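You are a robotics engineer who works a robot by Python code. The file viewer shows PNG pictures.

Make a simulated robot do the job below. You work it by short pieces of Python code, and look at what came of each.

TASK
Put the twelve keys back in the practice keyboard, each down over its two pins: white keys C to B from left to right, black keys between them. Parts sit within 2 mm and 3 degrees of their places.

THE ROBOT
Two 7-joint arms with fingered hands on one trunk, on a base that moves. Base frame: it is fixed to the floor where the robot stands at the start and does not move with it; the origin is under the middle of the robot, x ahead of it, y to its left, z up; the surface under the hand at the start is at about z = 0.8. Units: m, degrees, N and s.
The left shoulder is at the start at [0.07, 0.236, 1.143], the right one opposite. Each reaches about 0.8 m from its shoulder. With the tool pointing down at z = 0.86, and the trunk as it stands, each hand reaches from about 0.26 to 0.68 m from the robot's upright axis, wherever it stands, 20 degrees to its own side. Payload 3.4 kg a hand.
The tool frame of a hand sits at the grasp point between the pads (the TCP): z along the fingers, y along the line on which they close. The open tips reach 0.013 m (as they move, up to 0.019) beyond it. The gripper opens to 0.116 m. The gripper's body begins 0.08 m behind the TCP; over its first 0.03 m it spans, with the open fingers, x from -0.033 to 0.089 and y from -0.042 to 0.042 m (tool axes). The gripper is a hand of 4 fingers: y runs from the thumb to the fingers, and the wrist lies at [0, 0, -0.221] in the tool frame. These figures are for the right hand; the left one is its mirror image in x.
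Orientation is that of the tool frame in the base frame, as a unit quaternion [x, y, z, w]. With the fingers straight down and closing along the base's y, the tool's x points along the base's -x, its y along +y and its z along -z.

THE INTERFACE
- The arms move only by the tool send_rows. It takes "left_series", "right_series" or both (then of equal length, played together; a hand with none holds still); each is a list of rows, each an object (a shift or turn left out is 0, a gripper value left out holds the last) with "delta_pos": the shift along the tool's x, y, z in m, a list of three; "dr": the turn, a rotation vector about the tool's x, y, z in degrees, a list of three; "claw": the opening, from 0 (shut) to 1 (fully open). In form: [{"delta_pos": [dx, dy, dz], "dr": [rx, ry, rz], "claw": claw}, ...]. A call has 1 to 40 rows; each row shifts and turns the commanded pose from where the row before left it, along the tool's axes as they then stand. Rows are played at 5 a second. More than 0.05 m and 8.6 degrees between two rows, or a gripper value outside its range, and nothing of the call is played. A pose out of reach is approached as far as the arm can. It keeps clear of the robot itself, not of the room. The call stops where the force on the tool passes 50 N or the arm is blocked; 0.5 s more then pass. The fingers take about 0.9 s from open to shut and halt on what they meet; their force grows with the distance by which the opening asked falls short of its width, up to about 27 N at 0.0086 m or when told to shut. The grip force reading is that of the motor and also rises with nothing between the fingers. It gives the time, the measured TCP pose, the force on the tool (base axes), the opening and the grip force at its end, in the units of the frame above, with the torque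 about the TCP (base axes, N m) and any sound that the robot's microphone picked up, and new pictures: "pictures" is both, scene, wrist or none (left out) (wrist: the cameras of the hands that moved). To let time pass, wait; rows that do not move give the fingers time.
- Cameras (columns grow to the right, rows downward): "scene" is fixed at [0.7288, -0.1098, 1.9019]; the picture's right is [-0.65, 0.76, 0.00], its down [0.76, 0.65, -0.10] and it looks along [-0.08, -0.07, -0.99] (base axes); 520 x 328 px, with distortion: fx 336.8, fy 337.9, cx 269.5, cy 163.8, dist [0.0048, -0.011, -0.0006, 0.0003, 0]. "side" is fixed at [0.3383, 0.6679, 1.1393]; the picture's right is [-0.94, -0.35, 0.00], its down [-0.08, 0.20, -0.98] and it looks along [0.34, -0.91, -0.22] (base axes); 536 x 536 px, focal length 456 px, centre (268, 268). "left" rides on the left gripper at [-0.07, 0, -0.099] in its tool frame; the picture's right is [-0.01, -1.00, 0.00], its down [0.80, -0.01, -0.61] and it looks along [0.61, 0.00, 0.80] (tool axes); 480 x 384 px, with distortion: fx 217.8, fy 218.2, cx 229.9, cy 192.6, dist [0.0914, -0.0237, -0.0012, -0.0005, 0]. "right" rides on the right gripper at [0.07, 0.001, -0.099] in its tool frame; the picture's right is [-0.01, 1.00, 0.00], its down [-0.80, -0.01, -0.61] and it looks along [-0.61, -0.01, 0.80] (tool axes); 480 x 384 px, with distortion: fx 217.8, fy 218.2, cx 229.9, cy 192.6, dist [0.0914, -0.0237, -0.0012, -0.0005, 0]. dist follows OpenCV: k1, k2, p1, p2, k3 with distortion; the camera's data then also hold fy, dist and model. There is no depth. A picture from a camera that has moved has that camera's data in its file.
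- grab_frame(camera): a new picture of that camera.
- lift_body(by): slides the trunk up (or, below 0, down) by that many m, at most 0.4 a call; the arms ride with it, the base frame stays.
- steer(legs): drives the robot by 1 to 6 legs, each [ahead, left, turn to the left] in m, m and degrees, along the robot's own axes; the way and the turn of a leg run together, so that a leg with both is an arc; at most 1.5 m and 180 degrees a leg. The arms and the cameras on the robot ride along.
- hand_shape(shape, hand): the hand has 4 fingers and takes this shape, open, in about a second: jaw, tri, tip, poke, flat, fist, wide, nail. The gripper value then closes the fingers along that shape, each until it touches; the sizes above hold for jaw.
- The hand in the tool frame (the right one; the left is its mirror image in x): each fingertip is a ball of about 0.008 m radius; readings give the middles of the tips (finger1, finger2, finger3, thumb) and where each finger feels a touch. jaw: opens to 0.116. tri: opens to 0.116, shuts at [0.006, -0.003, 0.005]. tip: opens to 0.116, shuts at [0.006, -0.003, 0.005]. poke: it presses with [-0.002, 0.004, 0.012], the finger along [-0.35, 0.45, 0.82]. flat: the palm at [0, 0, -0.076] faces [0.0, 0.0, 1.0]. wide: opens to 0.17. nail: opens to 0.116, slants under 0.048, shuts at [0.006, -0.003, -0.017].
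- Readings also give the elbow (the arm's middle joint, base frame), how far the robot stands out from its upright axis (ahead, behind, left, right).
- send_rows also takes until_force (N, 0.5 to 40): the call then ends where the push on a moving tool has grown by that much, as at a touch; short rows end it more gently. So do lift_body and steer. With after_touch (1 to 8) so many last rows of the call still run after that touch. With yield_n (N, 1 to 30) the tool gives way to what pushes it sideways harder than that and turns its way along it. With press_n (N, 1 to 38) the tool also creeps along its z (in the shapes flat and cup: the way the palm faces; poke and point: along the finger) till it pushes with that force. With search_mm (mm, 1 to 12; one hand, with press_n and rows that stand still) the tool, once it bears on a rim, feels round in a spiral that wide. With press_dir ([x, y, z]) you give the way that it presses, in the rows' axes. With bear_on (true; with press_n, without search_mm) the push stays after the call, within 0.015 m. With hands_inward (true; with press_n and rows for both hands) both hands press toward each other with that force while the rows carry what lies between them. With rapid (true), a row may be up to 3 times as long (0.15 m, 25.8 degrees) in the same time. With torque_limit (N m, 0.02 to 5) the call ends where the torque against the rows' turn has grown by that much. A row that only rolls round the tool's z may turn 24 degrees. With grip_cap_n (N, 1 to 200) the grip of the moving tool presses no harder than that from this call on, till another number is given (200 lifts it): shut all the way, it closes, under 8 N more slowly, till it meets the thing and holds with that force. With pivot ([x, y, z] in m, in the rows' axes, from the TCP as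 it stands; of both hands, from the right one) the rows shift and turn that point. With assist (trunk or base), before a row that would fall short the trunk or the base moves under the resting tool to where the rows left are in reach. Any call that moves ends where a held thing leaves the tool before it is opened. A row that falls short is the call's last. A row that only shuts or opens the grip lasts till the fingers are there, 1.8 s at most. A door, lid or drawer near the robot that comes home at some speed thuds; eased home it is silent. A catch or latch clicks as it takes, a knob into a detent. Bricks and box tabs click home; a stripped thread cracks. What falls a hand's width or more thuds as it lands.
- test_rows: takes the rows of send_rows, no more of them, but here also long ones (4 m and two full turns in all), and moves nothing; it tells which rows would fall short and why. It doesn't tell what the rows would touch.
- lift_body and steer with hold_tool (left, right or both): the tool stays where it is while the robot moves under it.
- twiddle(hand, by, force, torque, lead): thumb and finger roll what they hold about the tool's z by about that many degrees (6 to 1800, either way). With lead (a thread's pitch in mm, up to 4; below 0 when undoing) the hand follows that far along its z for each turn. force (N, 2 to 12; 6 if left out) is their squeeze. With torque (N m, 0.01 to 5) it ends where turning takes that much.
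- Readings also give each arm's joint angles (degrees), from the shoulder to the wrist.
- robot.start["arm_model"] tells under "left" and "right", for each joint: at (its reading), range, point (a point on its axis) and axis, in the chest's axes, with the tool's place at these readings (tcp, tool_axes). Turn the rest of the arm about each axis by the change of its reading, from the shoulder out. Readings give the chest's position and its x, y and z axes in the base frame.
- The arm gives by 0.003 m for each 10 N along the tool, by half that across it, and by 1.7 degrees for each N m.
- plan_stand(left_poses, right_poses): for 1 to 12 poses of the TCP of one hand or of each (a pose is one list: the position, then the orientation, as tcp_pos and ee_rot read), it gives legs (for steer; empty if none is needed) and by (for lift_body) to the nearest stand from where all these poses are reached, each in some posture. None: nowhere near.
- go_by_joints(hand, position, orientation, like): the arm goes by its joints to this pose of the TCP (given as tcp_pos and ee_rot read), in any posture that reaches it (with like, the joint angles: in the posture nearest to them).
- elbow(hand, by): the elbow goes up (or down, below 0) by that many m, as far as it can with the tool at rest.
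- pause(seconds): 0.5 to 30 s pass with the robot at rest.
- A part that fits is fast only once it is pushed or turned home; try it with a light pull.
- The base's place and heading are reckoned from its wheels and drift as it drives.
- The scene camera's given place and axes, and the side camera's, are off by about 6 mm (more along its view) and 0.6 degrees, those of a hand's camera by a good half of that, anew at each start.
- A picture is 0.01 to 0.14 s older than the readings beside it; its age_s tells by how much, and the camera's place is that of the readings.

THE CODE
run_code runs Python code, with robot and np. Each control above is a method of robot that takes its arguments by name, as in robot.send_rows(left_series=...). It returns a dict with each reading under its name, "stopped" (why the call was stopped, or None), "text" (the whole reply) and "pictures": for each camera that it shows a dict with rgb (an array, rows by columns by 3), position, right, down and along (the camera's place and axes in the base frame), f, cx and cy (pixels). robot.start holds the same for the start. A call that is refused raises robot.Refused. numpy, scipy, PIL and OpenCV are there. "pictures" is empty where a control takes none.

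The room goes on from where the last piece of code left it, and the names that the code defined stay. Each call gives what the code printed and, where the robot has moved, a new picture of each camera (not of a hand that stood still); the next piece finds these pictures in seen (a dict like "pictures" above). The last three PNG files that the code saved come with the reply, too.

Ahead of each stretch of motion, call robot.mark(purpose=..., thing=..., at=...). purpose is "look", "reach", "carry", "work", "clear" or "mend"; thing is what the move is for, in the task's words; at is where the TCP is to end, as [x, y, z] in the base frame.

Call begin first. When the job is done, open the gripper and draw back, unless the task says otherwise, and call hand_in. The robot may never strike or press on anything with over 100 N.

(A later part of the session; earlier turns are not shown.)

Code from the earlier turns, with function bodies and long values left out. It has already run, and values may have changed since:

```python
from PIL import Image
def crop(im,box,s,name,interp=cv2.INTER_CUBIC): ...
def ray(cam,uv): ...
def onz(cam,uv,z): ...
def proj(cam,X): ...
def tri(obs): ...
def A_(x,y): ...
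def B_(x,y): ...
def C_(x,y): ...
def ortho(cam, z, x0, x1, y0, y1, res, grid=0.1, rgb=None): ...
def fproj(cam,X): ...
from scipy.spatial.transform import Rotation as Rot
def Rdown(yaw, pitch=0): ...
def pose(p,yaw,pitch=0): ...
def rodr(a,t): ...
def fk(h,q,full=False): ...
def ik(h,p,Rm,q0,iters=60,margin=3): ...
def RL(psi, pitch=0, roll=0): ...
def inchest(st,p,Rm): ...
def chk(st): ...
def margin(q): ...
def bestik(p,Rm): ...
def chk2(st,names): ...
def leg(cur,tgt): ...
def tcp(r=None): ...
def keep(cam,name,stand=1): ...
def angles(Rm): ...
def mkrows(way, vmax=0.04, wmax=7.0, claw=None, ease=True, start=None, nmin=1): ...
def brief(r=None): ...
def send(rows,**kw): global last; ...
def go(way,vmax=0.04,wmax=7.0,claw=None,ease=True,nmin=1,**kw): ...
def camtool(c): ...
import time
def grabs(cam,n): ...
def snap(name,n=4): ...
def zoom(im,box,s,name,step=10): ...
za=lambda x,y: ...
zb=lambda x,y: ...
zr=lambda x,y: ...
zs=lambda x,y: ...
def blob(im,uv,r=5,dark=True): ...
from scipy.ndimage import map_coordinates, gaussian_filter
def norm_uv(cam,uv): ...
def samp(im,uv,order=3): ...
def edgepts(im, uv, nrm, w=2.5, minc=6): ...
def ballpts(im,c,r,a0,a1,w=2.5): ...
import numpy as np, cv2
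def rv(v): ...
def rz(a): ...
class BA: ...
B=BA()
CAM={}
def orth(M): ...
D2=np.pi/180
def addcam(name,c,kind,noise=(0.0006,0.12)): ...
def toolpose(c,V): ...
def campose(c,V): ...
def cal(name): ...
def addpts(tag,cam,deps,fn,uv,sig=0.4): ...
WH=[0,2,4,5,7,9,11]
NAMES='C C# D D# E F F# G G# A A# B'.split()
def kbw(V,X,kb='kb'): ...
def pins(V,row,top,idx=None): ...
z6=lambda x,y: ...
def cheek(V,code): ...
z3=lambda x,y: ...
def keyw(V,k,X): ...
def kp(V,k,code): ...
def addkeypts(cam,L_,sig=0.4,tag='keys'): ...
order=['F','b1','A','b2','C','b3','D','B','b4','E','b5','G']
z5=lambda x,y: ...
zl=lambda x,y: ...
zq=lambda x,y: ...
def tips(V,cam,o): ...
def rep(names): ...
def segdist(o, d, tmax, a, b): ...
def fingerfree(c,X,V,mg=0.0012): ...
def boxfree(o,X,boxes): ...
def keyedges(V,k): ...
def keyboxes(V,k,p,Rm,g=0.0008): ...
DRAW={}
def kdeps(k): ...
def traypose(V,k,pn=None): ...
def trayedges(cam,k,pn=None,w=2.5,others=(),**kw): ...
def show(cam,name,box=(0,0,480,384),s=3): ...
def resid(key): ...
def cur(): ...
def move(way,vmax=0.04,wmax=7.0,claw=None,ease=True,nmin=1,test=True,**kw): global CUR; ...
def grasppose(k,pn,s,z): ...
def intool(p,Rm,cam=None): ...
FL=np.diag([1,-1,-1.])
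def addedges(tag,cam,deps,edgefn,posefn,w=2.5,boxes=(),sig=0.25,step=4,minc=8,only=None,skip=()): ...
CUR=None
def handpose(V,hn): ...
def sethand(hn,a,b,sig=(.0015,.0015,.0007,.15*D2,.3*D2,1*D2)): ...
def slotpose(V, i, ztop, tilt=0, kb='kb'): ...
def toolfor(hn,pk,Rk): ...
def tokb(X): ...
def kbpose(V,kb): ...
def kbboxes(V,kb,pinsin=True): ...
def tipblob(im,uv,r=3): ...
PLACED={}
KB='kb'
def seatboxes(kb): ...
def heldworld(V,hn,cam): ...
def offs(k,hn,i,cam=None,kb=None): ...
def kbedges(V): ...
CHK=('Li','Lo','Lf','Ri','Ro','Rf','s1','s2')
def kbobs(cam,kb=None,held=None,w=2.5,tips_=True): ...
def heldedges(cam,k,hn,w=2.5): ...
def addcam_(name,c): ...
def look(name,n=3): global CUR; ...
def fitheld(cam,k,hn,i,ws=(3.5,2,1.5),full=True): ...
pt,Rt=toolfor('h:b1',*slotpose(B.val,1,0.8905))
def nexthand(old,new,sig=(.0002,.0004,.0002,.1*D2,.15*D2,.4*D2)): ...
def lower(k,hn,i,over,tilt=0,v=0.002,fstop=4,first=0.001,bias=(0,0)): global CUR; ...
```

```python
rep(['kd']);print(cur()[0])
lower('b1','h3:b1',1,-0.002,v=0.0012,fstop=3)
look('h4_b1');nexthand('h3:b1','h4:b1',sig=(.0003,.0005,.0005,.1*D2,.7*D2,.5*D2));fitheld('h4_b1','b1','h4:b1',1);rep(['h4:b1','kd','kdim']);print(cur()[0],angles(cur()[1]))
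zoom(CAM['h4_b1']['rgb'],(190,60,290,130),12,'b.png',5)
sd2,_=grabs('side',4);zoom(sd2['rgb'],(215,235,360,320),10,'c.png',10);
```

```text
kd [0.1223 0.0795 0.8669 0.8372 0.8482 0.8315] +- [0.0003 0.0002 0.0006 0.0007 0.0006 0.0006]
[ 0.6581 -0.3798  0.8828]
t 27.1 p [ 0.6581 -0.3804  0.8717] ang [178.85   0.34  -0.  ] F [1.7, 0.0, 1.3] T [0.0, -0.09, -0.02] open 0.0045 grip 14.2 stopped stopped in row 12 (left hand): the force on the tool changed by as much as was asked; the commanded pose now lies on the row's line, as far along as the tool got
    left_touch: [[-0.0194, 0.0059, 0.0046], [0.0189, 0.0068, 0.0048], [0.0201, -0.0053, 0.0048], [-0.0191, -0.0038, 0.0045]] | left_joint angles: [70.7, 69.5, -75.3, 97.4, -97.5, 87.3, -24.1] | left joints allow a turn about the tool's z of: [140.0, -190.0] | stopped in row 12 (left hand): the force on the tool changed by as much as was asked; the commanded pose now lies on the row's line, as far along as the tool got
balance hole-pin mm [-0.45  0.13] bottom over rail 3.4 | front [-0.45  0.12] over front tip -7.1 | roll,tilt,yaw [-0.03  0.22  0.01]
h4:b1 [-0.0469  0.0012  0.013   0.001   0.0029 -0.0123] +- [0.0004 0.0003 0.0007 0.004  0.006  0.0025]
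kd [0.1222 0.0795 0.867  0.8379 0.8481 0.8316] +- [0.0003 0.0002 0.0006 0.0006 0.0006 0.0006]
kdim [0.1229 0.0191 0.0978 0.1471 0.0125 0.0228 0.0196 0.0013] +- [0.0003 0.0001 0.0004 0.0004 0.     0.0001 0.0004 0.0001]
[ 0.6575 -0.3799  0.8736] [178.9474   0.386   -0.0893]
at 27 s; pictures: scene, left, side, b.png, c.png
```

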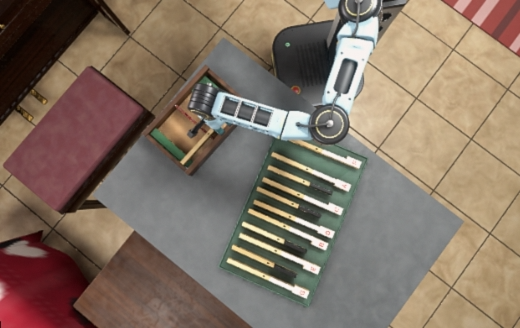

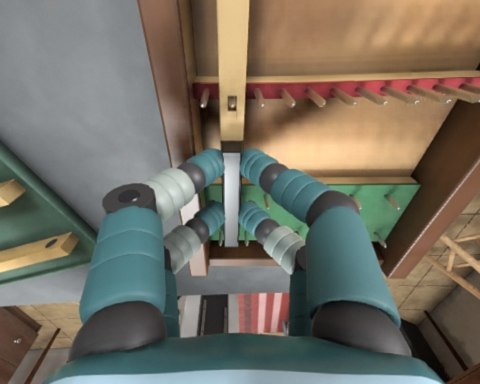

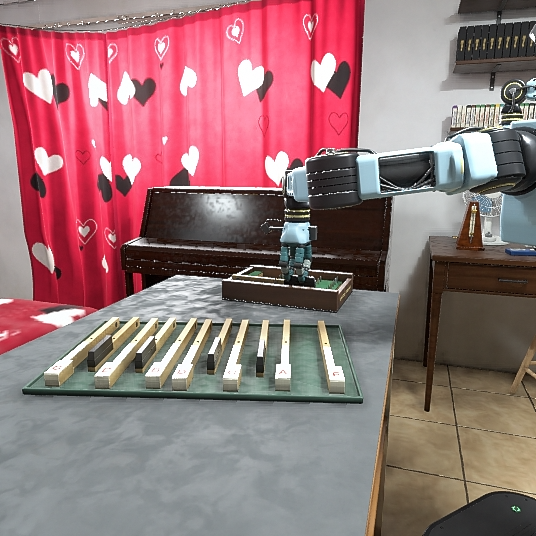

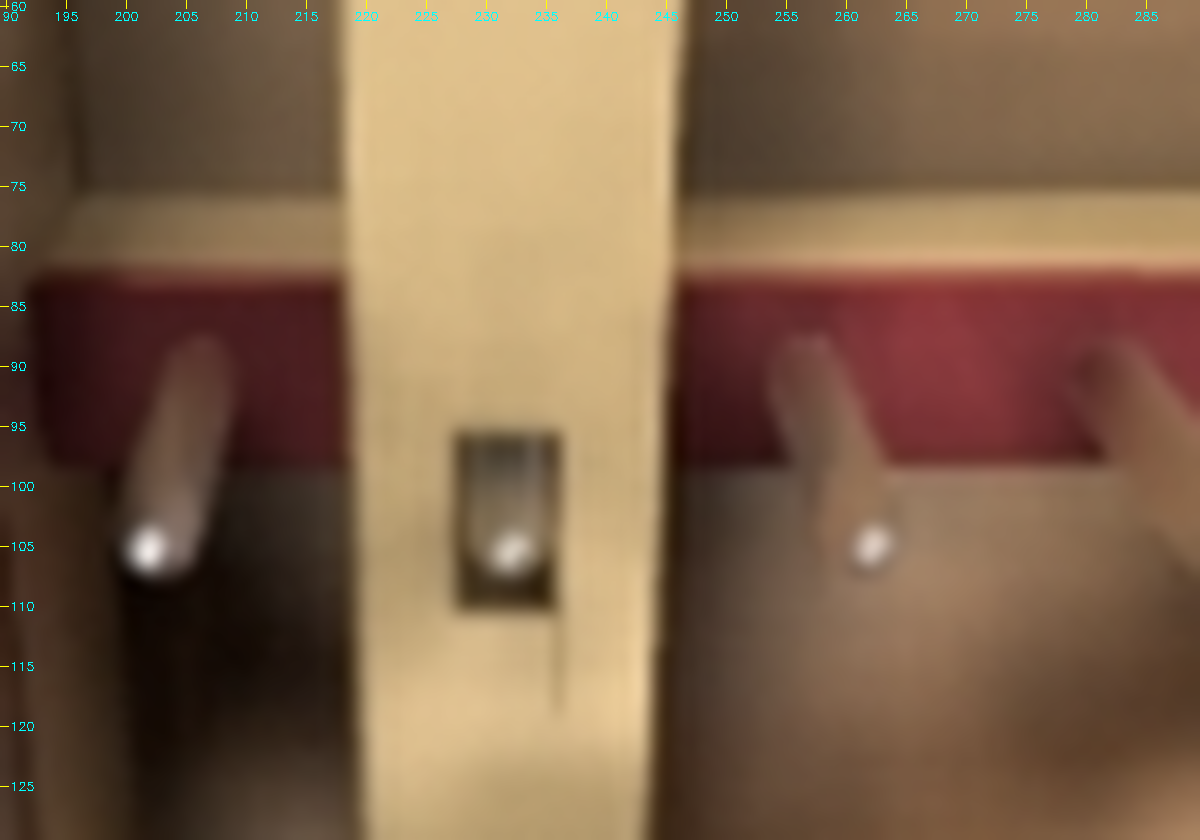

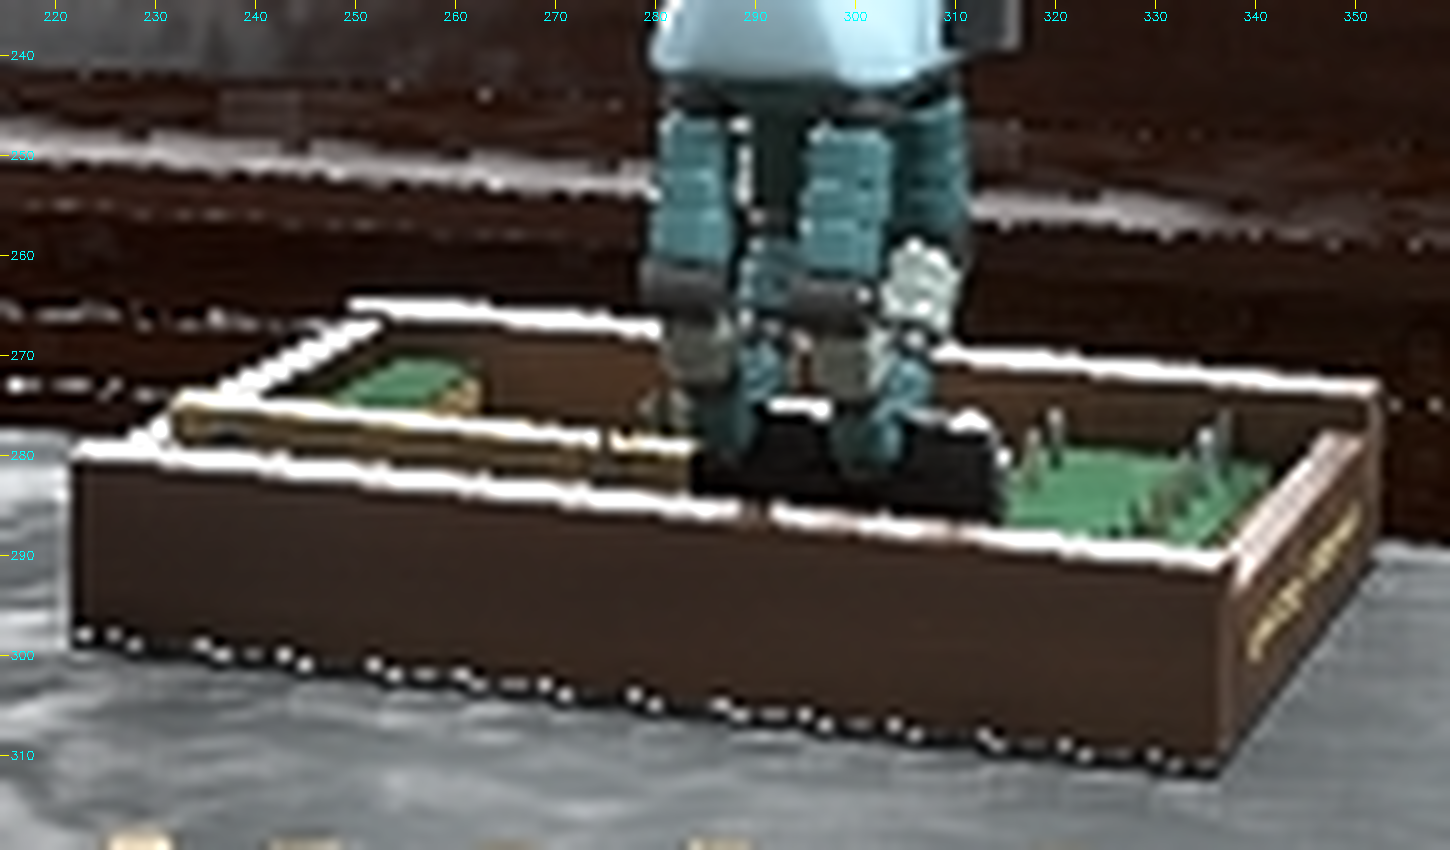

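```python
robot.mark(purpose='clear',thing='black key C sharp',at=[0.6575,-0.38,0.90])
CUR=None
send([{'claw':0.15}])
look('r_b1')
def seatpose(V,sn,kb):
    s=V[sn];p,Z=kbpose(V,kb);return p+Z@s[:3],Z@rz(np.pi)@rv(s[3:])
B.par('zseat',0.860,0.004)
def addseat(i,k):
    sn='s:%d'%i;B.par(sn,[0,B.val['pinY'][i],B.val['zseat'][0],0,0,0],[.002,.001,.004,.5*D2,2*D2,1*D2]);PLACED[i]=k
def seatedges(cam,i,w=2.5,held=None,kb=None):
    kb=kb or KB;k=PLACED[i];sn='s:%d'%i;V=B.val
    occ=[b for j,kk in PLACED.items() if j!=i for b in keyboxes(V,kk,*seatpose(V,'s:%d'%j,kb),g=0.0003)]
    if held: occ+=keyboxes(V,held[0],*heldworld(V,held[1],cam),g=0.0012)
    p,Z=kbpose(V,kb)
    for X in pins(V,'b',1): occ.append((p,Z,[X[0]-.002,X[1]-.002,0.85],[X[0]+.002,X[1]+.002,X[2]+.001]))
    return addedges('S%d.'%i,cam,kdeps(k)+[sn,kb],lambda V:keyedges(V,k),lambda V:seatpose(V,sn,kb),w,occ,sig=0.35,skip=('kl','kr'))
def seatboxes(kb):
    return [b for i,k in PLACED.items() for b in keyboxes(B.val,k,*seatpose(B.val,'s:%d'%i,kb),g=0.0012)]
addseat(1,'b1')
for w in (3,2,1.5):
    kbobs('r_b1',w=w);seatedges('r_b1',1,w);B.solve(free=['v:r_b1','s:1'])
resid('r_b1/S1.');s=B.val['s:1'];print(s[:3],np.degrees(s[3:]),B.sd('s:1'),B.val['pinY'][1],cur()[0])
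p,Rm=heldworld(B.val,'h4:b1','h4_b1');print(tokb(p))
Image.fromarray(np.hstack([zoom(CAM[n]['rgb'],(190,60,280,280),6,None,10) for n in('h4_b1','r_b1')])).save('a.png')
```

```text
t 28.2 p [ 0.6569 -0.379   0.8731] ang [178.74   0.11  -0.  ] F [0.0, 0.7, 0.0] T [-0.02, -0.02, 0.02] open 0.0165 grip 0.0 stopped None
    left_mean force: [0.96, 0.05, 0.28] | left_joint angles: [70.6, 69.6, -75.3, 97.6, -97.4, 87.2, -24.0] | left joints allow a turn about the tool's z of: [140.0, -190.0]
r_b1/S1. sl:-0.11/0.09(34) sr:0.04/0.13(34) o1:0.38/0.17(4) o3:-0.24/0.02(2) kb:0.16/0.03(4) kf:-0.02/0.01(4)
[-0.0003  0.0611  0.8607] [ 0.0075 -0.3463 -0.2397] [0.0002 0.0001 0.0005 0.0086 0.0053 0.0024] 0.06092772486496259 [ 0.6563 -0.3794  0.873 ]
[[-0.0005  0.061   0.8609]]
at 28 s; pictures: scene, left, side, a.png
```

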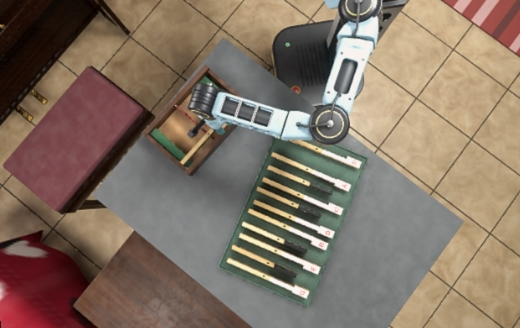

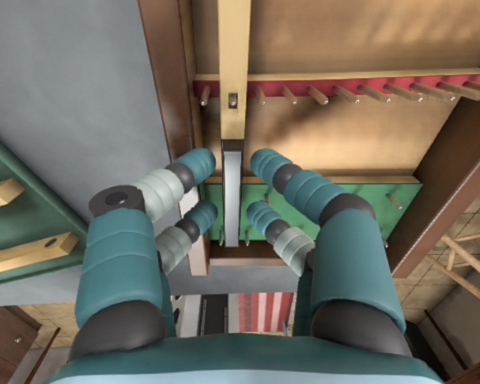

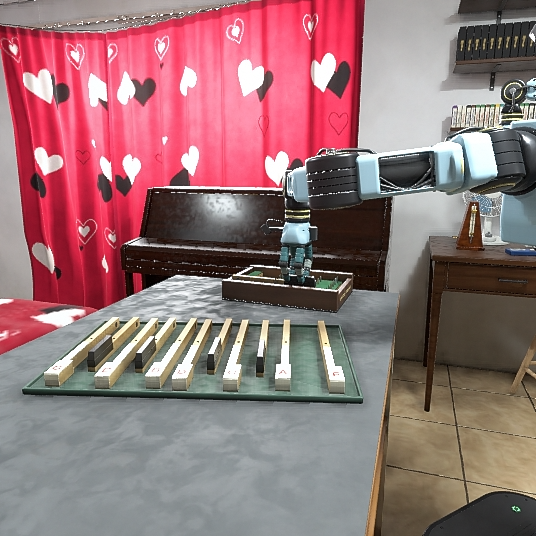

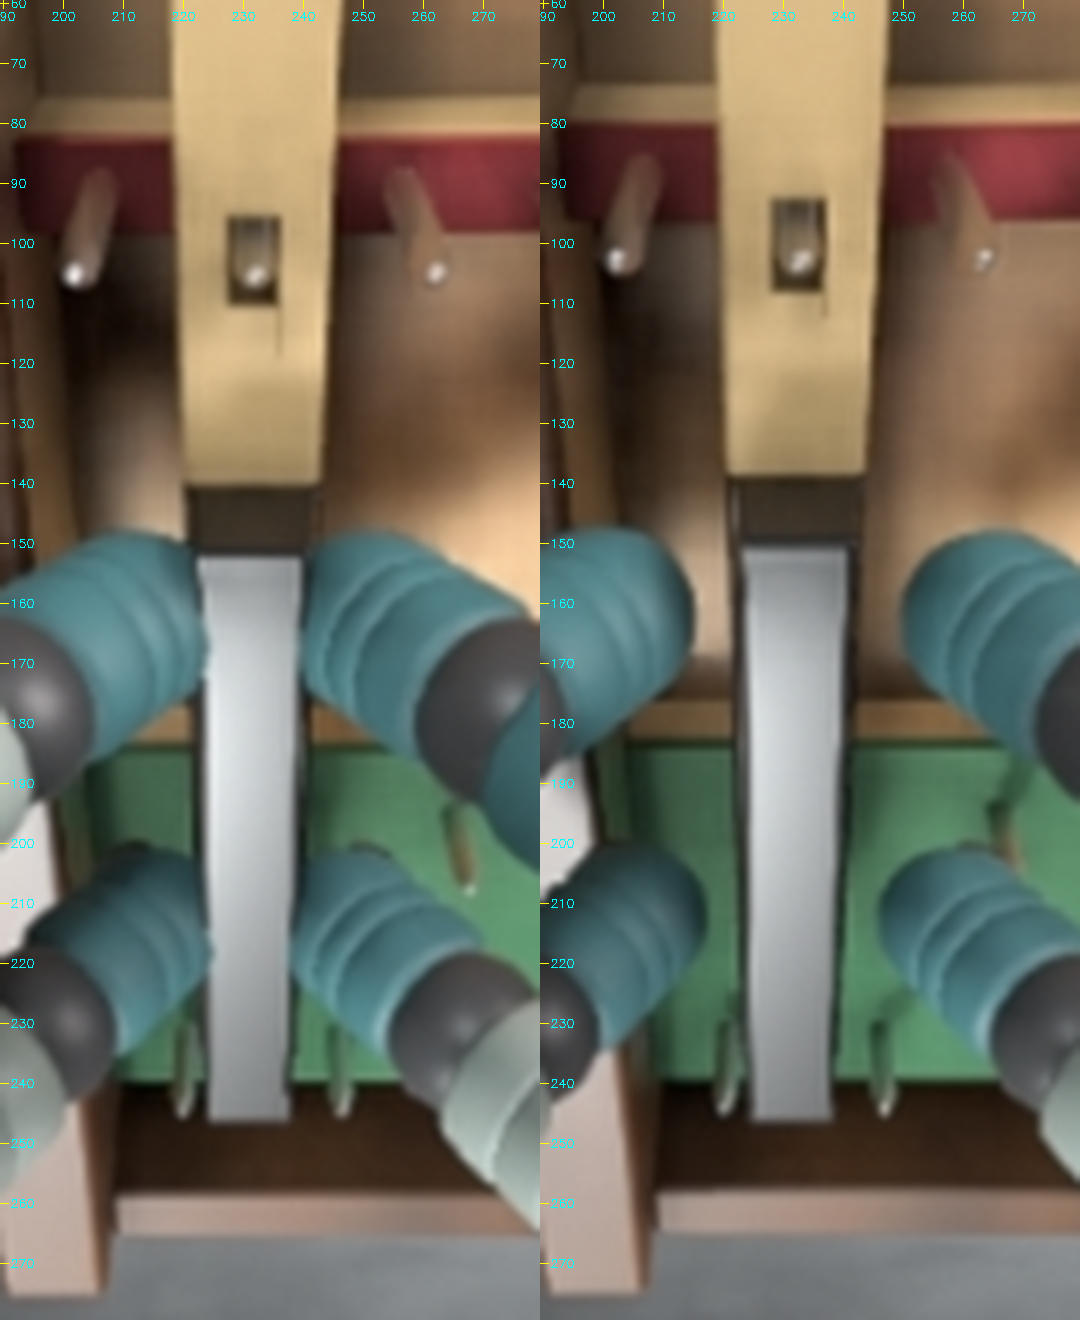

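```python
ZSEAT=0.8607;B.val['zseat'][0]=ZSEAT
B.solve(iters=3)
TN={k:'t:'+k for k in order if k!='b1'}
def swing(pa,psa,pb,psb,zc):
    # two inner waypoints of an arc between keyboard and tray
    out=[]
    for u in(0.12,0.5,0.88):
        p=pa+(pb-pa)*u;p[2]=zc-(0.006 if u!=0.5 else 0);out.append((p,RL(psa+(psb-psa)*u)))
    return out
def reach(k,s,z,claw=0.19,stop=0.0,zc=0.905):
    g,Rg=grasppose(k,TN[k],s,z);p0,R0_=cur();a0=angles(R0_)[0];a1=np.degrees(B.val[TN[k]][2])
    robot.mark(purpose='reach',thing=('black key' if k[0]=='b' else 'white key '+k),at=[float(x) for x in g])
    way=[(p0+[0,0,0.018],R0_)]+swing(p0.copy(),a0,g.copy(),a1,zc)+[(np.r_[g[:2],0.872],Rg)]
    rows=mkrows(way,0.04,7,None,True,start=cur())
    # the last stretch straight down, slowing
    d=0.872-z-stop;w=np.array([1.25,1.25,1,.7,.35]) if d>0.03 else np.array([1.2,1,.5]);w=w/w.sum()
    rows=rows[:-1]+[dict(rows[-1],delta_pos=list(np.add(rows[-1]['delta_pos'],[0,0,d*w[0]])))]+[{'delta_pos':[0,0,float(d*x)]} for x in w[1:]]
    for r in rows[3:]: r['claw']=claw
    return rows,g,Rg
def run(rows,**kw):
    global CUR
    rows=[{a:([float(x) for x in b] if a!='claw' else float(b)) for a,b in r.items()} for r in rows]
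    t=robot.test_rows(left_series=rows)['text']
    if not t.startswith('every row'): raise RuntimeError(t)
    CUR=None;return send(rows,**kw)
def fittray(cam,ks,ws=(4,2.5,1.5),skipk=True):
    for w in ws:
        for k in ks: trayedges(cam,k,TN[k],w=w,others=[TN[o][2:] for o in TN if o!=k and abs(order.index(o)-order.index(k))<=2],skip=('kl','kr'))
        B.solve(free=['v:'+cam]+[TN[k] for k in ks],iters=5)
def keyintool(k,s):
    a,b=intool(*traypose(B.val,k,TN[k]));e=Rot.from_matrix(b@FL).as_rotvec(degrees=True);g=a+b@[s,0,0]
    print(k,'grip point in tool mm',np.round(g*1e3,2),'rot',np.round(e,2));return g,e
rows,g,Rg=reach('F',-0.031,0.8272);print(len(rows),g)
run(rows)
look('g_F');fittray('g_F',['F','A','b2']);resid('g_F/Et:F.');keyintool('F',-0.031);rep(['v:g_F']);show('g_F','a.png');
```

```text
17 [ 0.5228 -0.1231  0.8272]
t 32.1 p [ 0.5262 -0.1243  0.8265] ang [108.3   -0.25   0.04] F [0.1, -0.6, -0.5] T [-0.02, -0.01, -0.02] open 0.0212 grip 0.1 stopped None
    left_joint angles: [65.7, 126.1, -96.8, 129.9, -96.4, 60.5, -117.3] | left joints allow a turn about the tool's z of: [50.0, -290.0]
g_F/Et:F. sl:-0.14/0.12(62) sr:0.11/0.14(61) o1:-0.12/0.02(2) o2:0.09/0.07(2) o3:-0.31/0.01(2) o4:-0.40/0.01(2) wb:0.29/0.04(5) il:0.02/0.12(14) ir:-0.07/0.11(14) hl:0.10/0.01(5) hr:0.02/0.16(5)
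F grip point in tool mm [ 2.22 -2.22  0.27] rot [ 0.15 -0.03  0.05]
v:g_F [-0.0007 -0.0001 -0.     -0.0006 -0.     -0.0006] +- [0.     0.0001 0.0001 0.0008 0.001  0.0003]
at 32 s; pictures: scene, left, side, a.png
```

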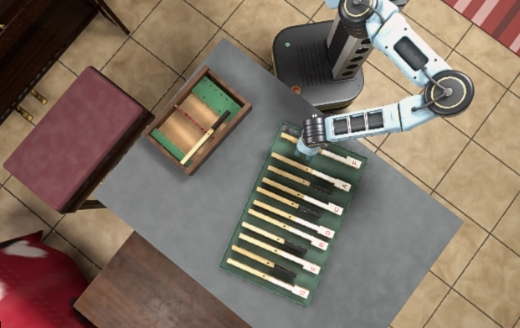

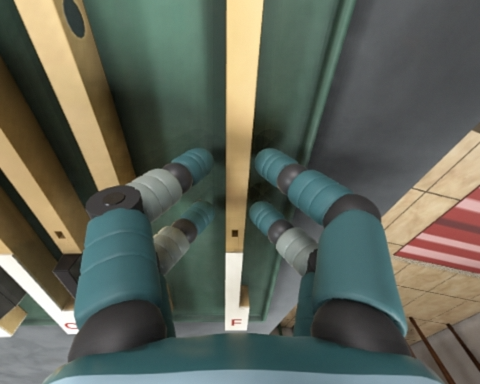

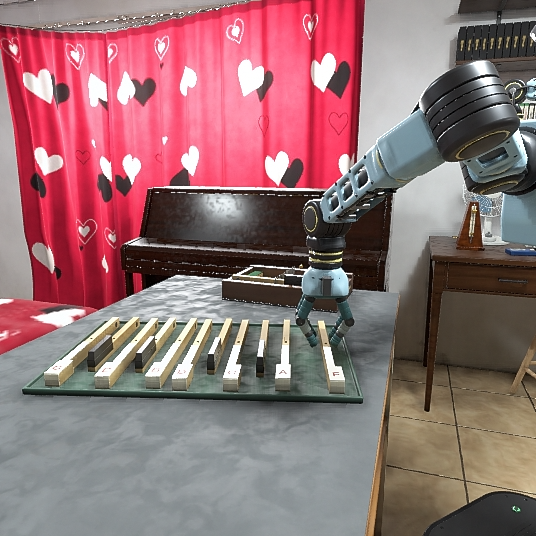

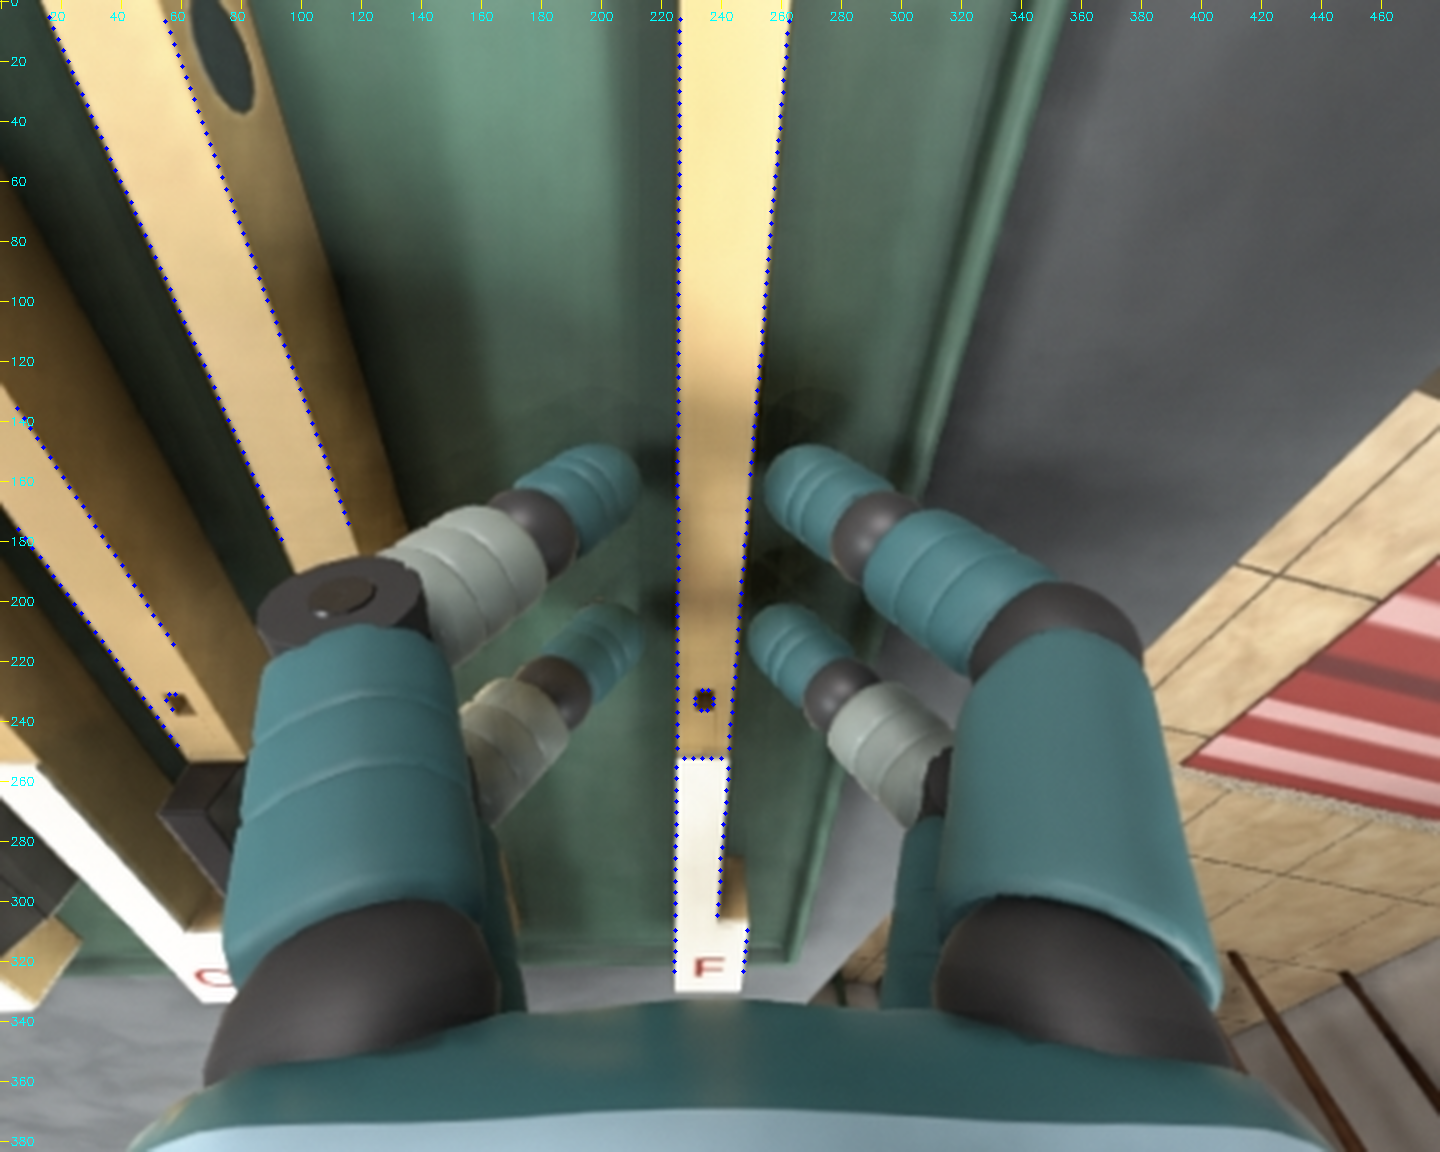

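```python
def addedges(tag,cam,deps,edgefn,posefn,w=2.5,boxes=(),sig=0.25,step=4,minc=8,only=None,skip=()):
    c=CAM[cam];V=B.val;cc=cal(cam);E=edgefn(V);p,Rm=posefn(V);names=[];N=[];I=[];W=[];dr=[]
    H_,W_=c['rgb'].shape[:2]
    inim=lambda uv:(uv[:,0]>4)&(uv[:,0]<W_-5)&(uv[:,1]>3)&(uv[:,1]<(331 if c['kind']!='fixed' else H_-4))
    for nm,(a,b) in E.items():
        if (only is not None and nm not in only) or nm in skip: continue
        a=Rm@np.array(a,float)+p;b=Rm@np.array(b,float)+p
        s=np.linspace(0,1,300);X=a+(b-a)*s[:,None];uv=fproj(cc,X)
        vis=((X-cc['position'])@cc['along']>0.03)&inim(uv)
        if vis.sum()<3: continue
        s=s[vis];uv=uv[vis];l=np.r_[0,np.cumsum(np.linalg.norm(np.diff(uv,axis=0),axis=1))]
        if l[-1]<3: continue
        mg=min(2.5,l[-1]*0.35);n=int(np.clip((l[-1]-2*mg)/step+2,2,70));ss=np.interp(np.linspace(mg,l[-1]-mg,n),l,s)
        X=a+(b-a)*ss[:,None];uv=fproj(cc,X);t=fproj(cc,X+(b-a)*1e-3)-uv;t/=np.linalg.norm(t,axis=1)[:,None]+1e-12;nr=np.c_[-t[:,1],t[:,0]]
        ok=inim(uv)
        if c['kind']!='fixed': ok&=fingerfree(c,X,V)
        ok&=boxfree(cc['position'],X,boxes)
        if not ok.any(): continue
        ww=min(w,2.0) if nm[0]=='o' else w
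        key=id(c['rgb'])
        q,o2,bb_=edgepts(c['rgb'],uv[ok],nr[ok],ww,minc);q=q[o2]
        if len(q)==0: continue
        N.append(norm_uv(c,q));I+= [len(names)]*len(q);names.append(nm);dr.append(q)
        W+=[1/sig/np.sqrt(max(1,len(q)/10))]*len(q)
    if not names:
        B.fac.pop(cam+'/'+tag,None);return 0
    N=np.vstack(N);I=np.array(I);W=np.array(W)*c['f'];DRAW[cam+'/'+tag]=(np.vstack(dr),names,I,W/c['f'])
    def f(V):
        pc,Rc=campose(c,V);E=edgefn(V);p,Rm=posefn(V);M=Rc.T@Rm;t=Rc.T@(p-pc)
        AB=np.array([E[n] for n in names],float)@M.T+t
        l=np.cross(AB[:,0],AB[:,1]);l/=np.linalg.norm(l[:,:2],axis=1)[:,None]
        return (l[I]*N).sum(1)*W
    B.add(cam+'/'+tag,c['deps']+deps,f);return len(I)
from scipy.ndimage import spline_filter
_SP={}
def samp(im,uv,order=3):
    k=id(im)
    if k not in _SP:
        if len(_SP)>6:_SP.clear()
        _SP[k]=(im,[spline_filter(im[...,j].astype(float),3,mode='nearest') for j in range(3)])
    return np.stack([map_coordinates(s_,[uv[...,1],uv[...,0]],order=3,mode='nearest',prefilter=False) for s_ in _SP[k][1]],-1)
def closeon(k,s,ztop,xtol=0.003,yaw=-0.6,y0=0.0006):
    # ztop: where the wood's top is to lie along the tool's z
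    g,e=keyintool(k,s)
    dx=g[0]-np.clip(g[0],-xtol,xtol)
    run([{'delta_pos':[dx,g[1]-y0,g[2]-ztop],'dr':[e[0],0,e[2]-yaw]},{'claw':0.0}],grip_cap_n=14)
    cam='c_'+k;look(cam);old=TN[k];new=old+'@c';B.par(new,B.val[old].copy(),[.002,.002,.03]);TN[k]=new
    near=[o for o in TN if abs(order.index(o)-order.index(k))<=3 and o!=k]
    for w in (4,2.5,1.5):
        for o in near+[k]: trayedges(cam,o,TN[o],w=w,others=[TN[q][2:] for q in near+[k] if q!=o],skip=('kl','kr'))
        B.solve(free=['v:'+cam,new],iters=5)
    resid(cam+'/E'+new+'.');keyintool(k,s)
    sethand('h:'+k,*intool(*traypose(B.val,k,new)),sig=(.001,.001,.0005,.15*D2,.6*D2,1*D2));del TN[k]
closeon('F',-0.031,0.0015)
zoom(CAM['c_F']['rgb'],(150,100,320,340),5,'a.png',10);
```

```text
F grip point in tool mm [ 2.22 -2.22  0.27] rot [ 0.15 -0.03  0.05]
t 33.5 p [ 0.5237 -0.1245  0.8276] ang [107.57   0.02  -0.16] F [0.2, 0.0, 0.0] T [0.0, 0.0, 0.01] open 0.0068 grip 14.3 stopped None
    left_touch: [[-0.0192, 0.0075, 0.0056], [0.0192, 0.0066, 0.0038], [0.0192, -0.0062, 0.0041], [-0.0195, -0.0051, 0.0051]] | left_joint angles: [66.9, 126.8, -97.5, 130.7, -96.8, 61.3, -117.8] | left joints allow a turn about the tool's z of: [50.0, -290.0]
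c_F/Et:F@c. sl:-0.07/0.15(47) sr:0.03/0.12(49) o1:0.09/0.02(2) o2:-0.15/0.03(2) o3:-0.15/0.01(2) o4:-0.50/0.00(2) wb:0.17/0.03(5) il:0.05/0.10(14) ir:0.00/0.09(14) hl:-0.00/0.16(6) hr:0.02/0.12(6) hf:-0.02/0.04(6)
F grip point in tool mm [2.61 0.53 1.41] rot [ 0.05  0.01 -0.84]
h:F [0.0336 0.0001 0.0014] [ 0.0488  0.0101 -0.8437]
at 34 s; pictures: scene, left, side, a.png
```

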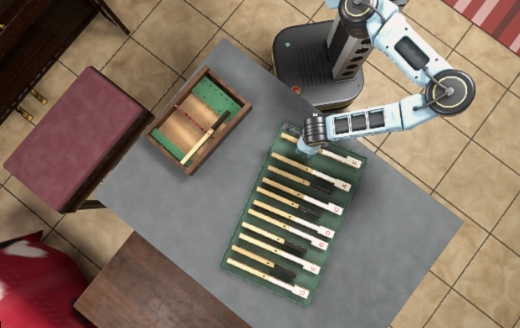

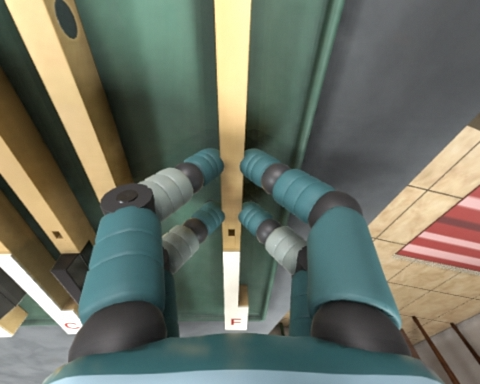

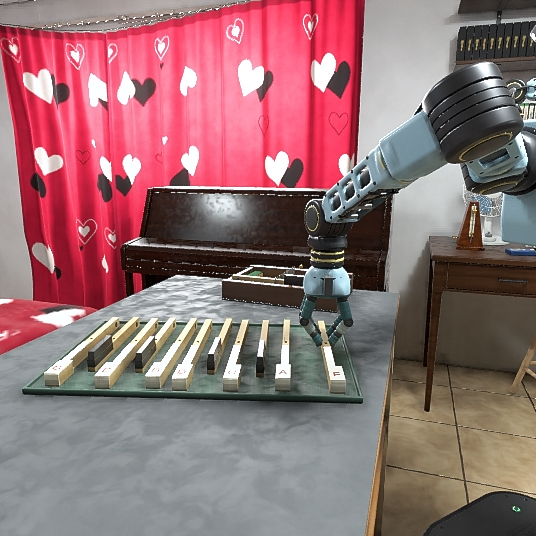

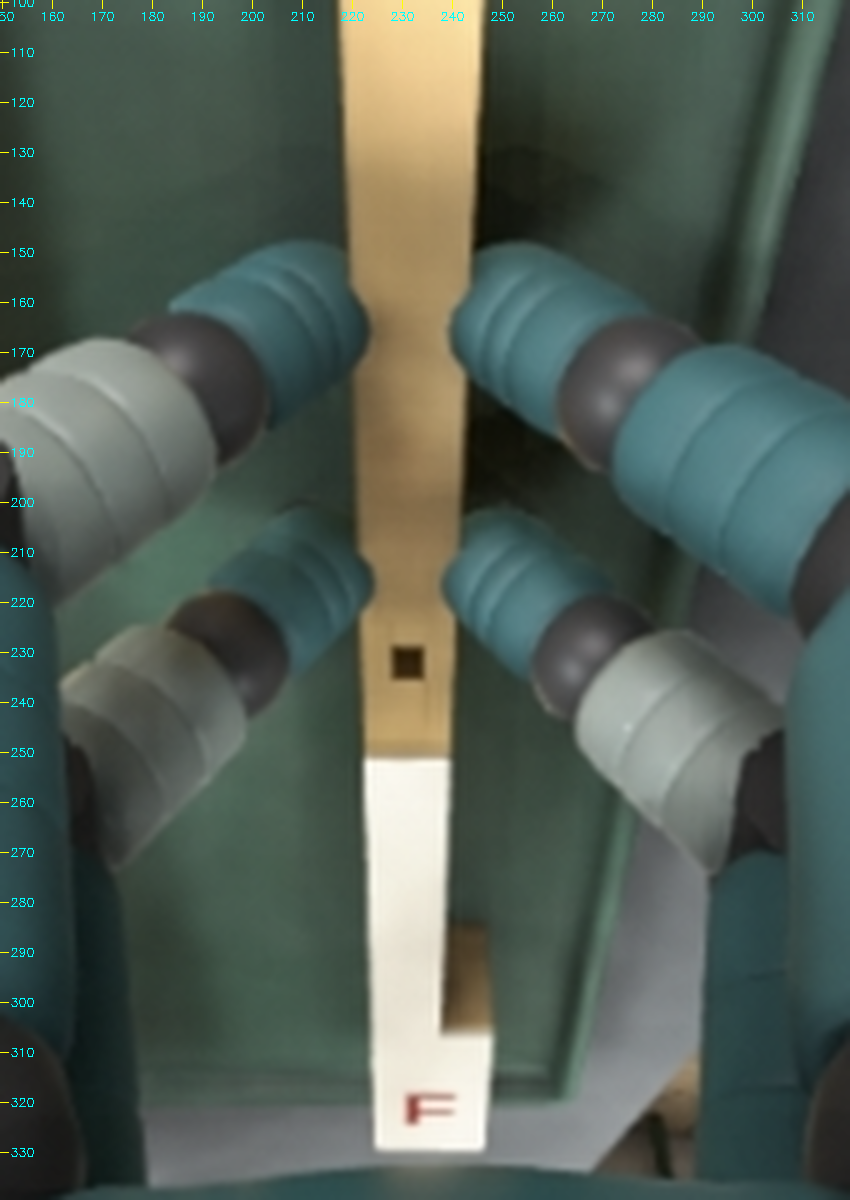

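```python
def label(k,i): return ('black key ' if k[0]=='b' else 'white key ')+NAMES[i].replace('#',' sharp')
def carry(k,i,ztop,tilt,zc=0.932):
    hn='h:'+k;pt,Rt=toolfor(hn,*slotpose(B.val,i,ztop,tilt,KB));p0,R0_=cur();a0=angles(R0_)[0];a1=angles(Rt)[0]
    zc=zc+B.val[hn][2]
    robot.mark(purpose='carry',thing=label(k,i),at=[float(x) for x in toolfor(hn,*slotpose(B.val,i,ZSEAT+(0.008 if tilt else 0),tilt,KB))[0]])
    way=[(p0+[0,0,0.04],R0_)]
    for u,dz in((0.08,-0.015),(0.5,0),(0.92,0)):
        p=p0+(pt-p0)*u;p[2]=zc+dz;way.append((p,RL(a0+(a1-a0)*u,tilt*u*u)))
    way.append((np.r_[pt[:2],zc-0.007],Rt))
    rows=mkrows(way,0.038,6.5,None,True,start=cur())
    d=zc-0.007-pt[2];w=np.array([1.1,1,.7,.35]);w=w/w.sum();dn=Rt.T@[0,0,-d]
    rows=rows[:-1]+[dict(rows[-1],delta_pos=list(np.add(rows[-1]['delta_pos'],dn*w[0])))]+[{'delta_pos':list(dn*x)} for x in w[1:]]
    return run(rows)
def offs(k,hn,i,cam=None,kb=None):
    kb=kb or KB;V=B.val;p,Rm=heldworld(V,hn,cam or CUR);H=V['kdim'][6];Z=rz(V[kb][3])
    loc=lambda X:(p+Rm@np.array(X)-V[kb][:3])@Z
    a=loc([0,0,-H])
    if k[0]=='b': f=loc([V['kd'][1],0,-H]);pf=[-V['kd'][1],V['pinY'][i]]
    else: f=loc([V['kd'][0],V['ho:'+k][0],-H]);pf=[-V['kd'][0],(3-WH.index(i))*V['p7'][0]]
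    e=Rot.from_matrix((Z@rz(np.pi)).T@Rm).as_rotvec(degrees=True)
    print('balance hole-pin mm',np.round((a[:2]-[0,V['pinY'][i]])*1e3,2),'over seat %.1f'%((a[2]+H-ZSEAT)*1e3),'| front',np.round((f[:2]-pf)*1e3,2),'over front tip %.1f'%((f[2]-V['kd'][4])*1e3),'| roll,tilt,yaw',np.round(e,2))
    return a[:2]-[0,V['pinY'][i]],f[:2]-pf,a[2]+H-ZSEAT
HN={}
def hover(k,i,tag,ws=(4,2.5,1.5),sig=(.0002,.0004,.0002,.1*D2,.15*D2,.4*D2),full=True,seats=True):
    cam=tag+'_'+k;look(cam)
    if k not in HN: hn='h:'+k
    else: hn=tag+':'+k;nexthand(HN[k],hn,sig)
    HN[k]=hn
    for w in ws:
        kbobs(cam,held=(k,hn),w=w);heldedges(cam,k,hn,w=w)
        fr=['v:'+cam,hn,'eb:'+cam]
        if seats and w<4:
            for j in PLACED: seatedges(cam,j,w,held=(k,hn))
            fr+=['s:%d'%j for j in PLACED]
        B.solve(free=fr,iters=4)
    if full: B.solve(iters=2)
    print('view shift mm',np.round(B.val['v:'+cam][:3]*1e3,2),np.round(np.degrees(B.val['v:'+cam][3:]),2),'hand',np.round(B.val[hn][:3]*1e3,2),np.round(np.degrees(B.val[hn][3:]),2))
    return offs(k,hn,i,cam)
carry('F',5,0.906,4)
t0=time.time();hover('F',5,'h1');print(time.time()-t0);resid('h1_F/K.');resid('h1_F/C.');resid('h1_F/H.');rep(['kb','kd','ke','mount']);show('h1_F','a.png');
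```

```text
t 37.7 p [ 0.7356 -0.4357  0.9087] ang [178.51   4.13  -0.05] F [0.6, -0.1, 0.3] T [-0.04, 0.01, 0.02] open 0.0068 grip 13.6 stopped None
    left_touch: [[-0.0198, 0.0068, 0.0047], [0.0181, 0.007, 0.0047], [0.0187, -0.0061, 0.0047], [-0.0191, -0.0047, 0.0036]] | left_joint angles: [74.4, 51.3, -68.0, 71.8, -105.8, 93.8, -34.0] | left joints allow a turn about the tool's z of: [140.0, -210.0]
view shift mm [-0.87  0.35  0.9 ] [ 0.05 -0.02  0.02] hand [33.35  0.22  1.25] [ 0.05 -0.27 -0.94]
balance hole-pin mm [-1.88  0.6 ] over seat 45.8 | front [-1.53  1.12] over front tip 29.8 | roll,tilt,yaw [ 0.    4.41 -0.09]
7.117369174957275
h1_F/K. bL:0.06/0.06(12) bR:0.03/0.05(12) g2:-0.14/0.10(12) b1:0.07/0.38(42)
h1_F/C. Li:-0.13/0.46(35) Lo:-0.40/0.56(37) Ri:-0.15/0.23(37) Ro:-0.05/0.45(38) s1:0.01/0.15(16) s2:0.03/0.12(14)
h1_F/H. sl:0.02/0.44(46) sr:-0.03/0.17(46) o1:0.01/0.00(2) o2:-0.13/0.08(2) o3:-0.10/0.00(2) o4:-0.55/0.01(2) wb:0.17/0.01(5) il:-0.02/0.15(14) ir:0.02/0.16(14) hl:0.18/0.10(6) hr:-0.02/0.11(6) hf:-0.02/0.02(6)
kb [ 0.7047 -0.4406 -0.     -0.0066] +- [0.0004 0.0004 0.     0.0017]
kd [0.1221 0.0796 0.8668 0.8382 0.8477 0.8316] +- [0.0002 0.0002 0.0005 0.0006 0.0005 0.0005]
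ke [ 0.0042 -0.0042 -0.0687 -0.1355 -0.1485 -0.1594  0.8434  0.0959  0.124   0.8392] +- [0.     0.     0.0001 0.0003 0.0004 0.0004 0.0006 0.0002 0.004  0.0005]
mount [-0.0082  0.0035 -0.0011  0.0029  0.0017 -0.0065] +- [0.0004 0.0003 0.0004 0.0008 0.001  0.0017]
at 38 s; pictures: scene, left, side, a.png
```

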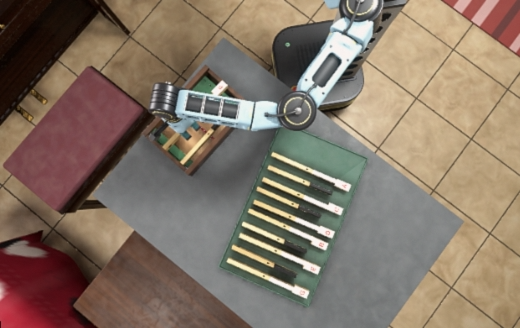

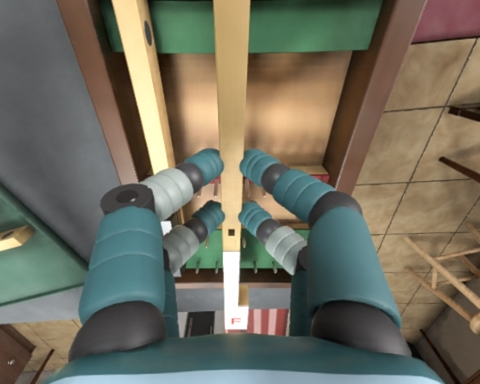

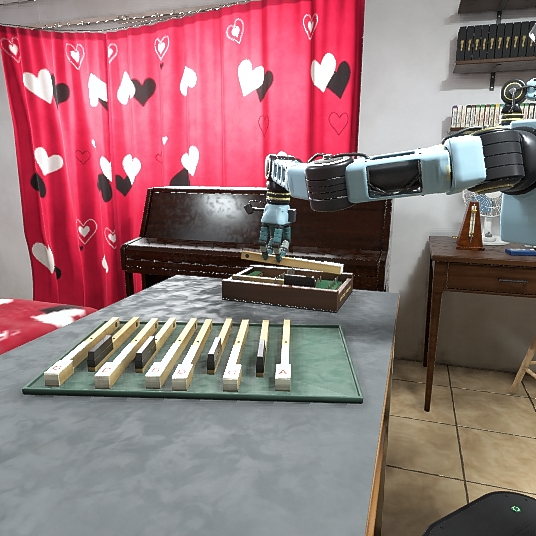

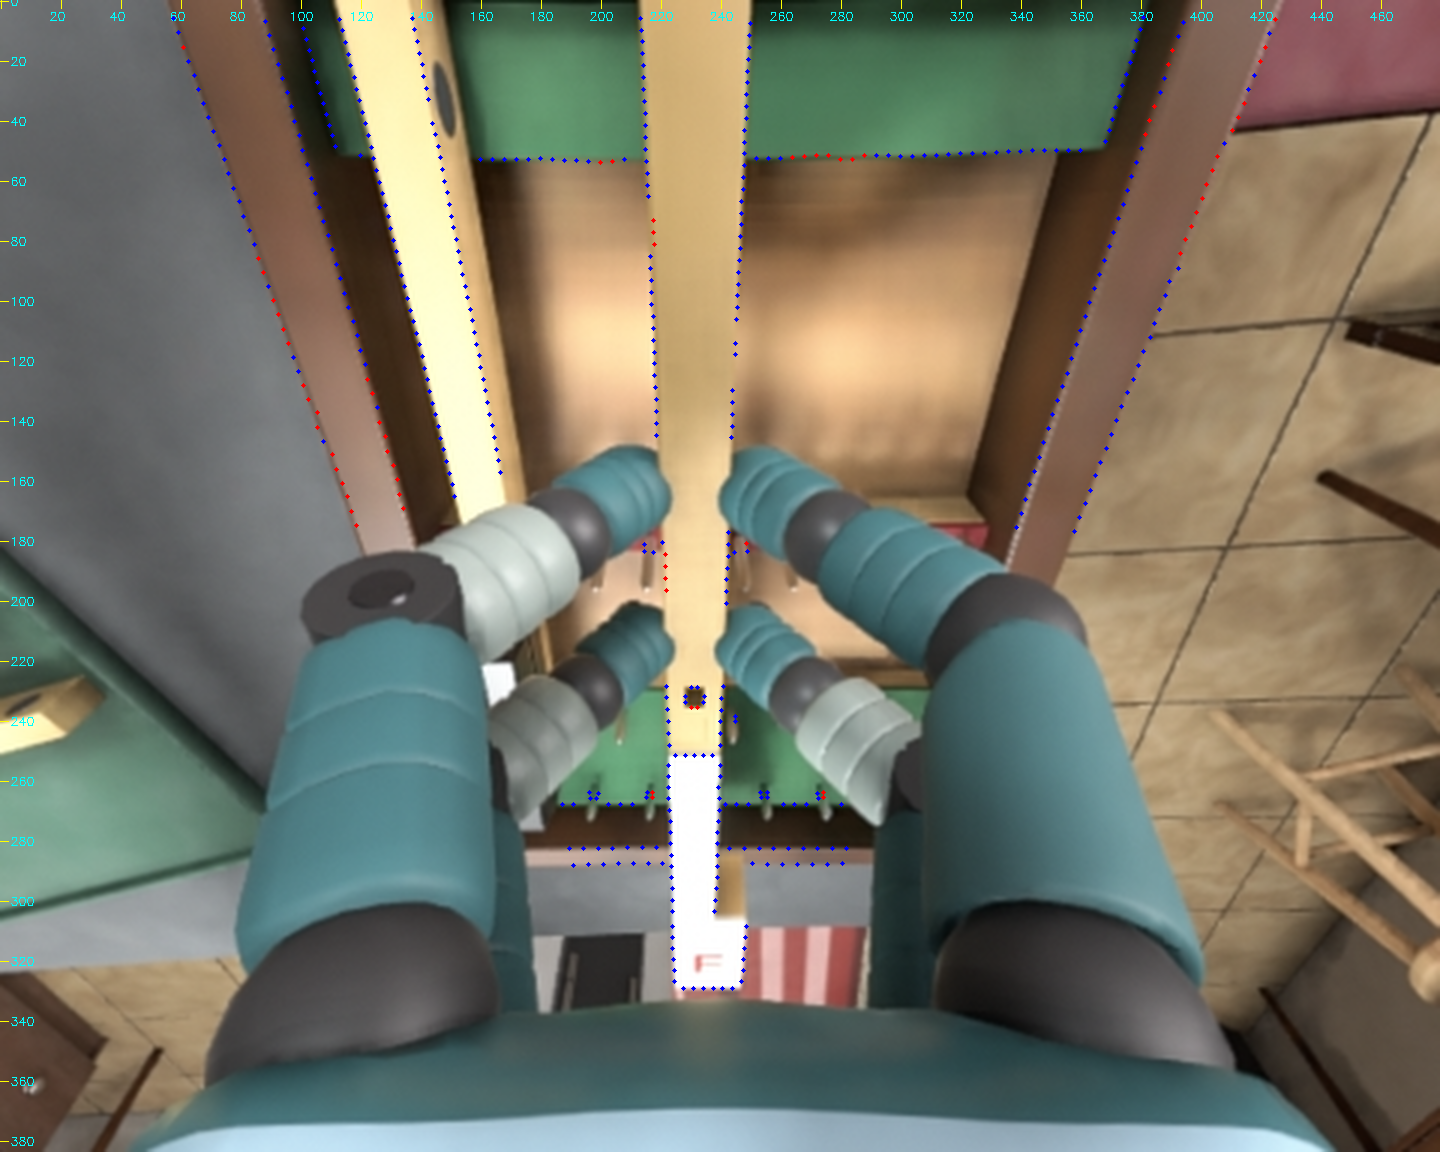

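```python
def lower(k,i,over,tilt=0,v=0.002,fstop=4,first=0.001,bias=(0,0),gain=1.0,slow=True):
    pk,Rk=slotpose(B.val,i,ZSEAT+over,tilt,KB);pk=pk+rz(B.val[KB][3])@[bias[0],bias[1],0]
    pt,Rt=toolfor(HN[k],pk,Rk);p0,R0_=cur()
    pt[:2]=p0[:2]+gain*(pt[:2]-p0[:2])
    p1=np.r_[pt[:2],p0[2]-first];n=max(1,int(np.ceil((p1[2]-pt[2])/v)))
    w=np.ones(n)
    if slow and n>2: w[-1]=0.5
    w/=w.sum()
    rows=[{'delta_pos':R0_.T@(p1-p0),'dr':Rot.from_matrix(R0_.T@Rt).as_rotvec(degrees=True)}]
    rows+=[{'delta_pos':Rt.T@(pt-p1)*x} for x in w]
    return run(rows,**({'until_force':fstop} if fstop else {}))
lower('F',5,0.0295,4,v=0.005,fstop=None,first=0.004,bias=(0.0003,0))
hover('F',5,'h2');show('h2_F','a.png',(120,120,360,340),5);
```

```text
t 38.9 p [ 0.736  -0.4365  0.8937] ang [178.4    3.56   0.18] F [-0.1, 0.8, -0.3] T [0.0, 0.0, 0.01] open 0.0068 grip 14.0 stopped None
    left_touch: [[-0.0187, 0.0066, 0.0043], [0.018, 0.0068, 0.0038], [0.0197, -0.0058, 0.0045], [-0.0194, -0.0054, 0.0042]] | left_joint angles: [73.0, 50.8, -68.3, 70.3, -105.8, 91.8, -34.9] | left joints allow a turn about the tool's z of: [130.0, -210.0]
view shift mm [-0.46  0.63  0.69] [-0.04 -0.06  0.07] hand [33.12  0.24  1.11] [ 0.05 -0.4  -0.95]
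balance hole-pin mm [0.75 0.02] over seat 30.1 | front [1.04 0.46] over front tip 15.2 | roll,tilt,yaw [ 0.34  4.03 -0.04]
at 39 s; pictures: scene, left, side, a.png
```

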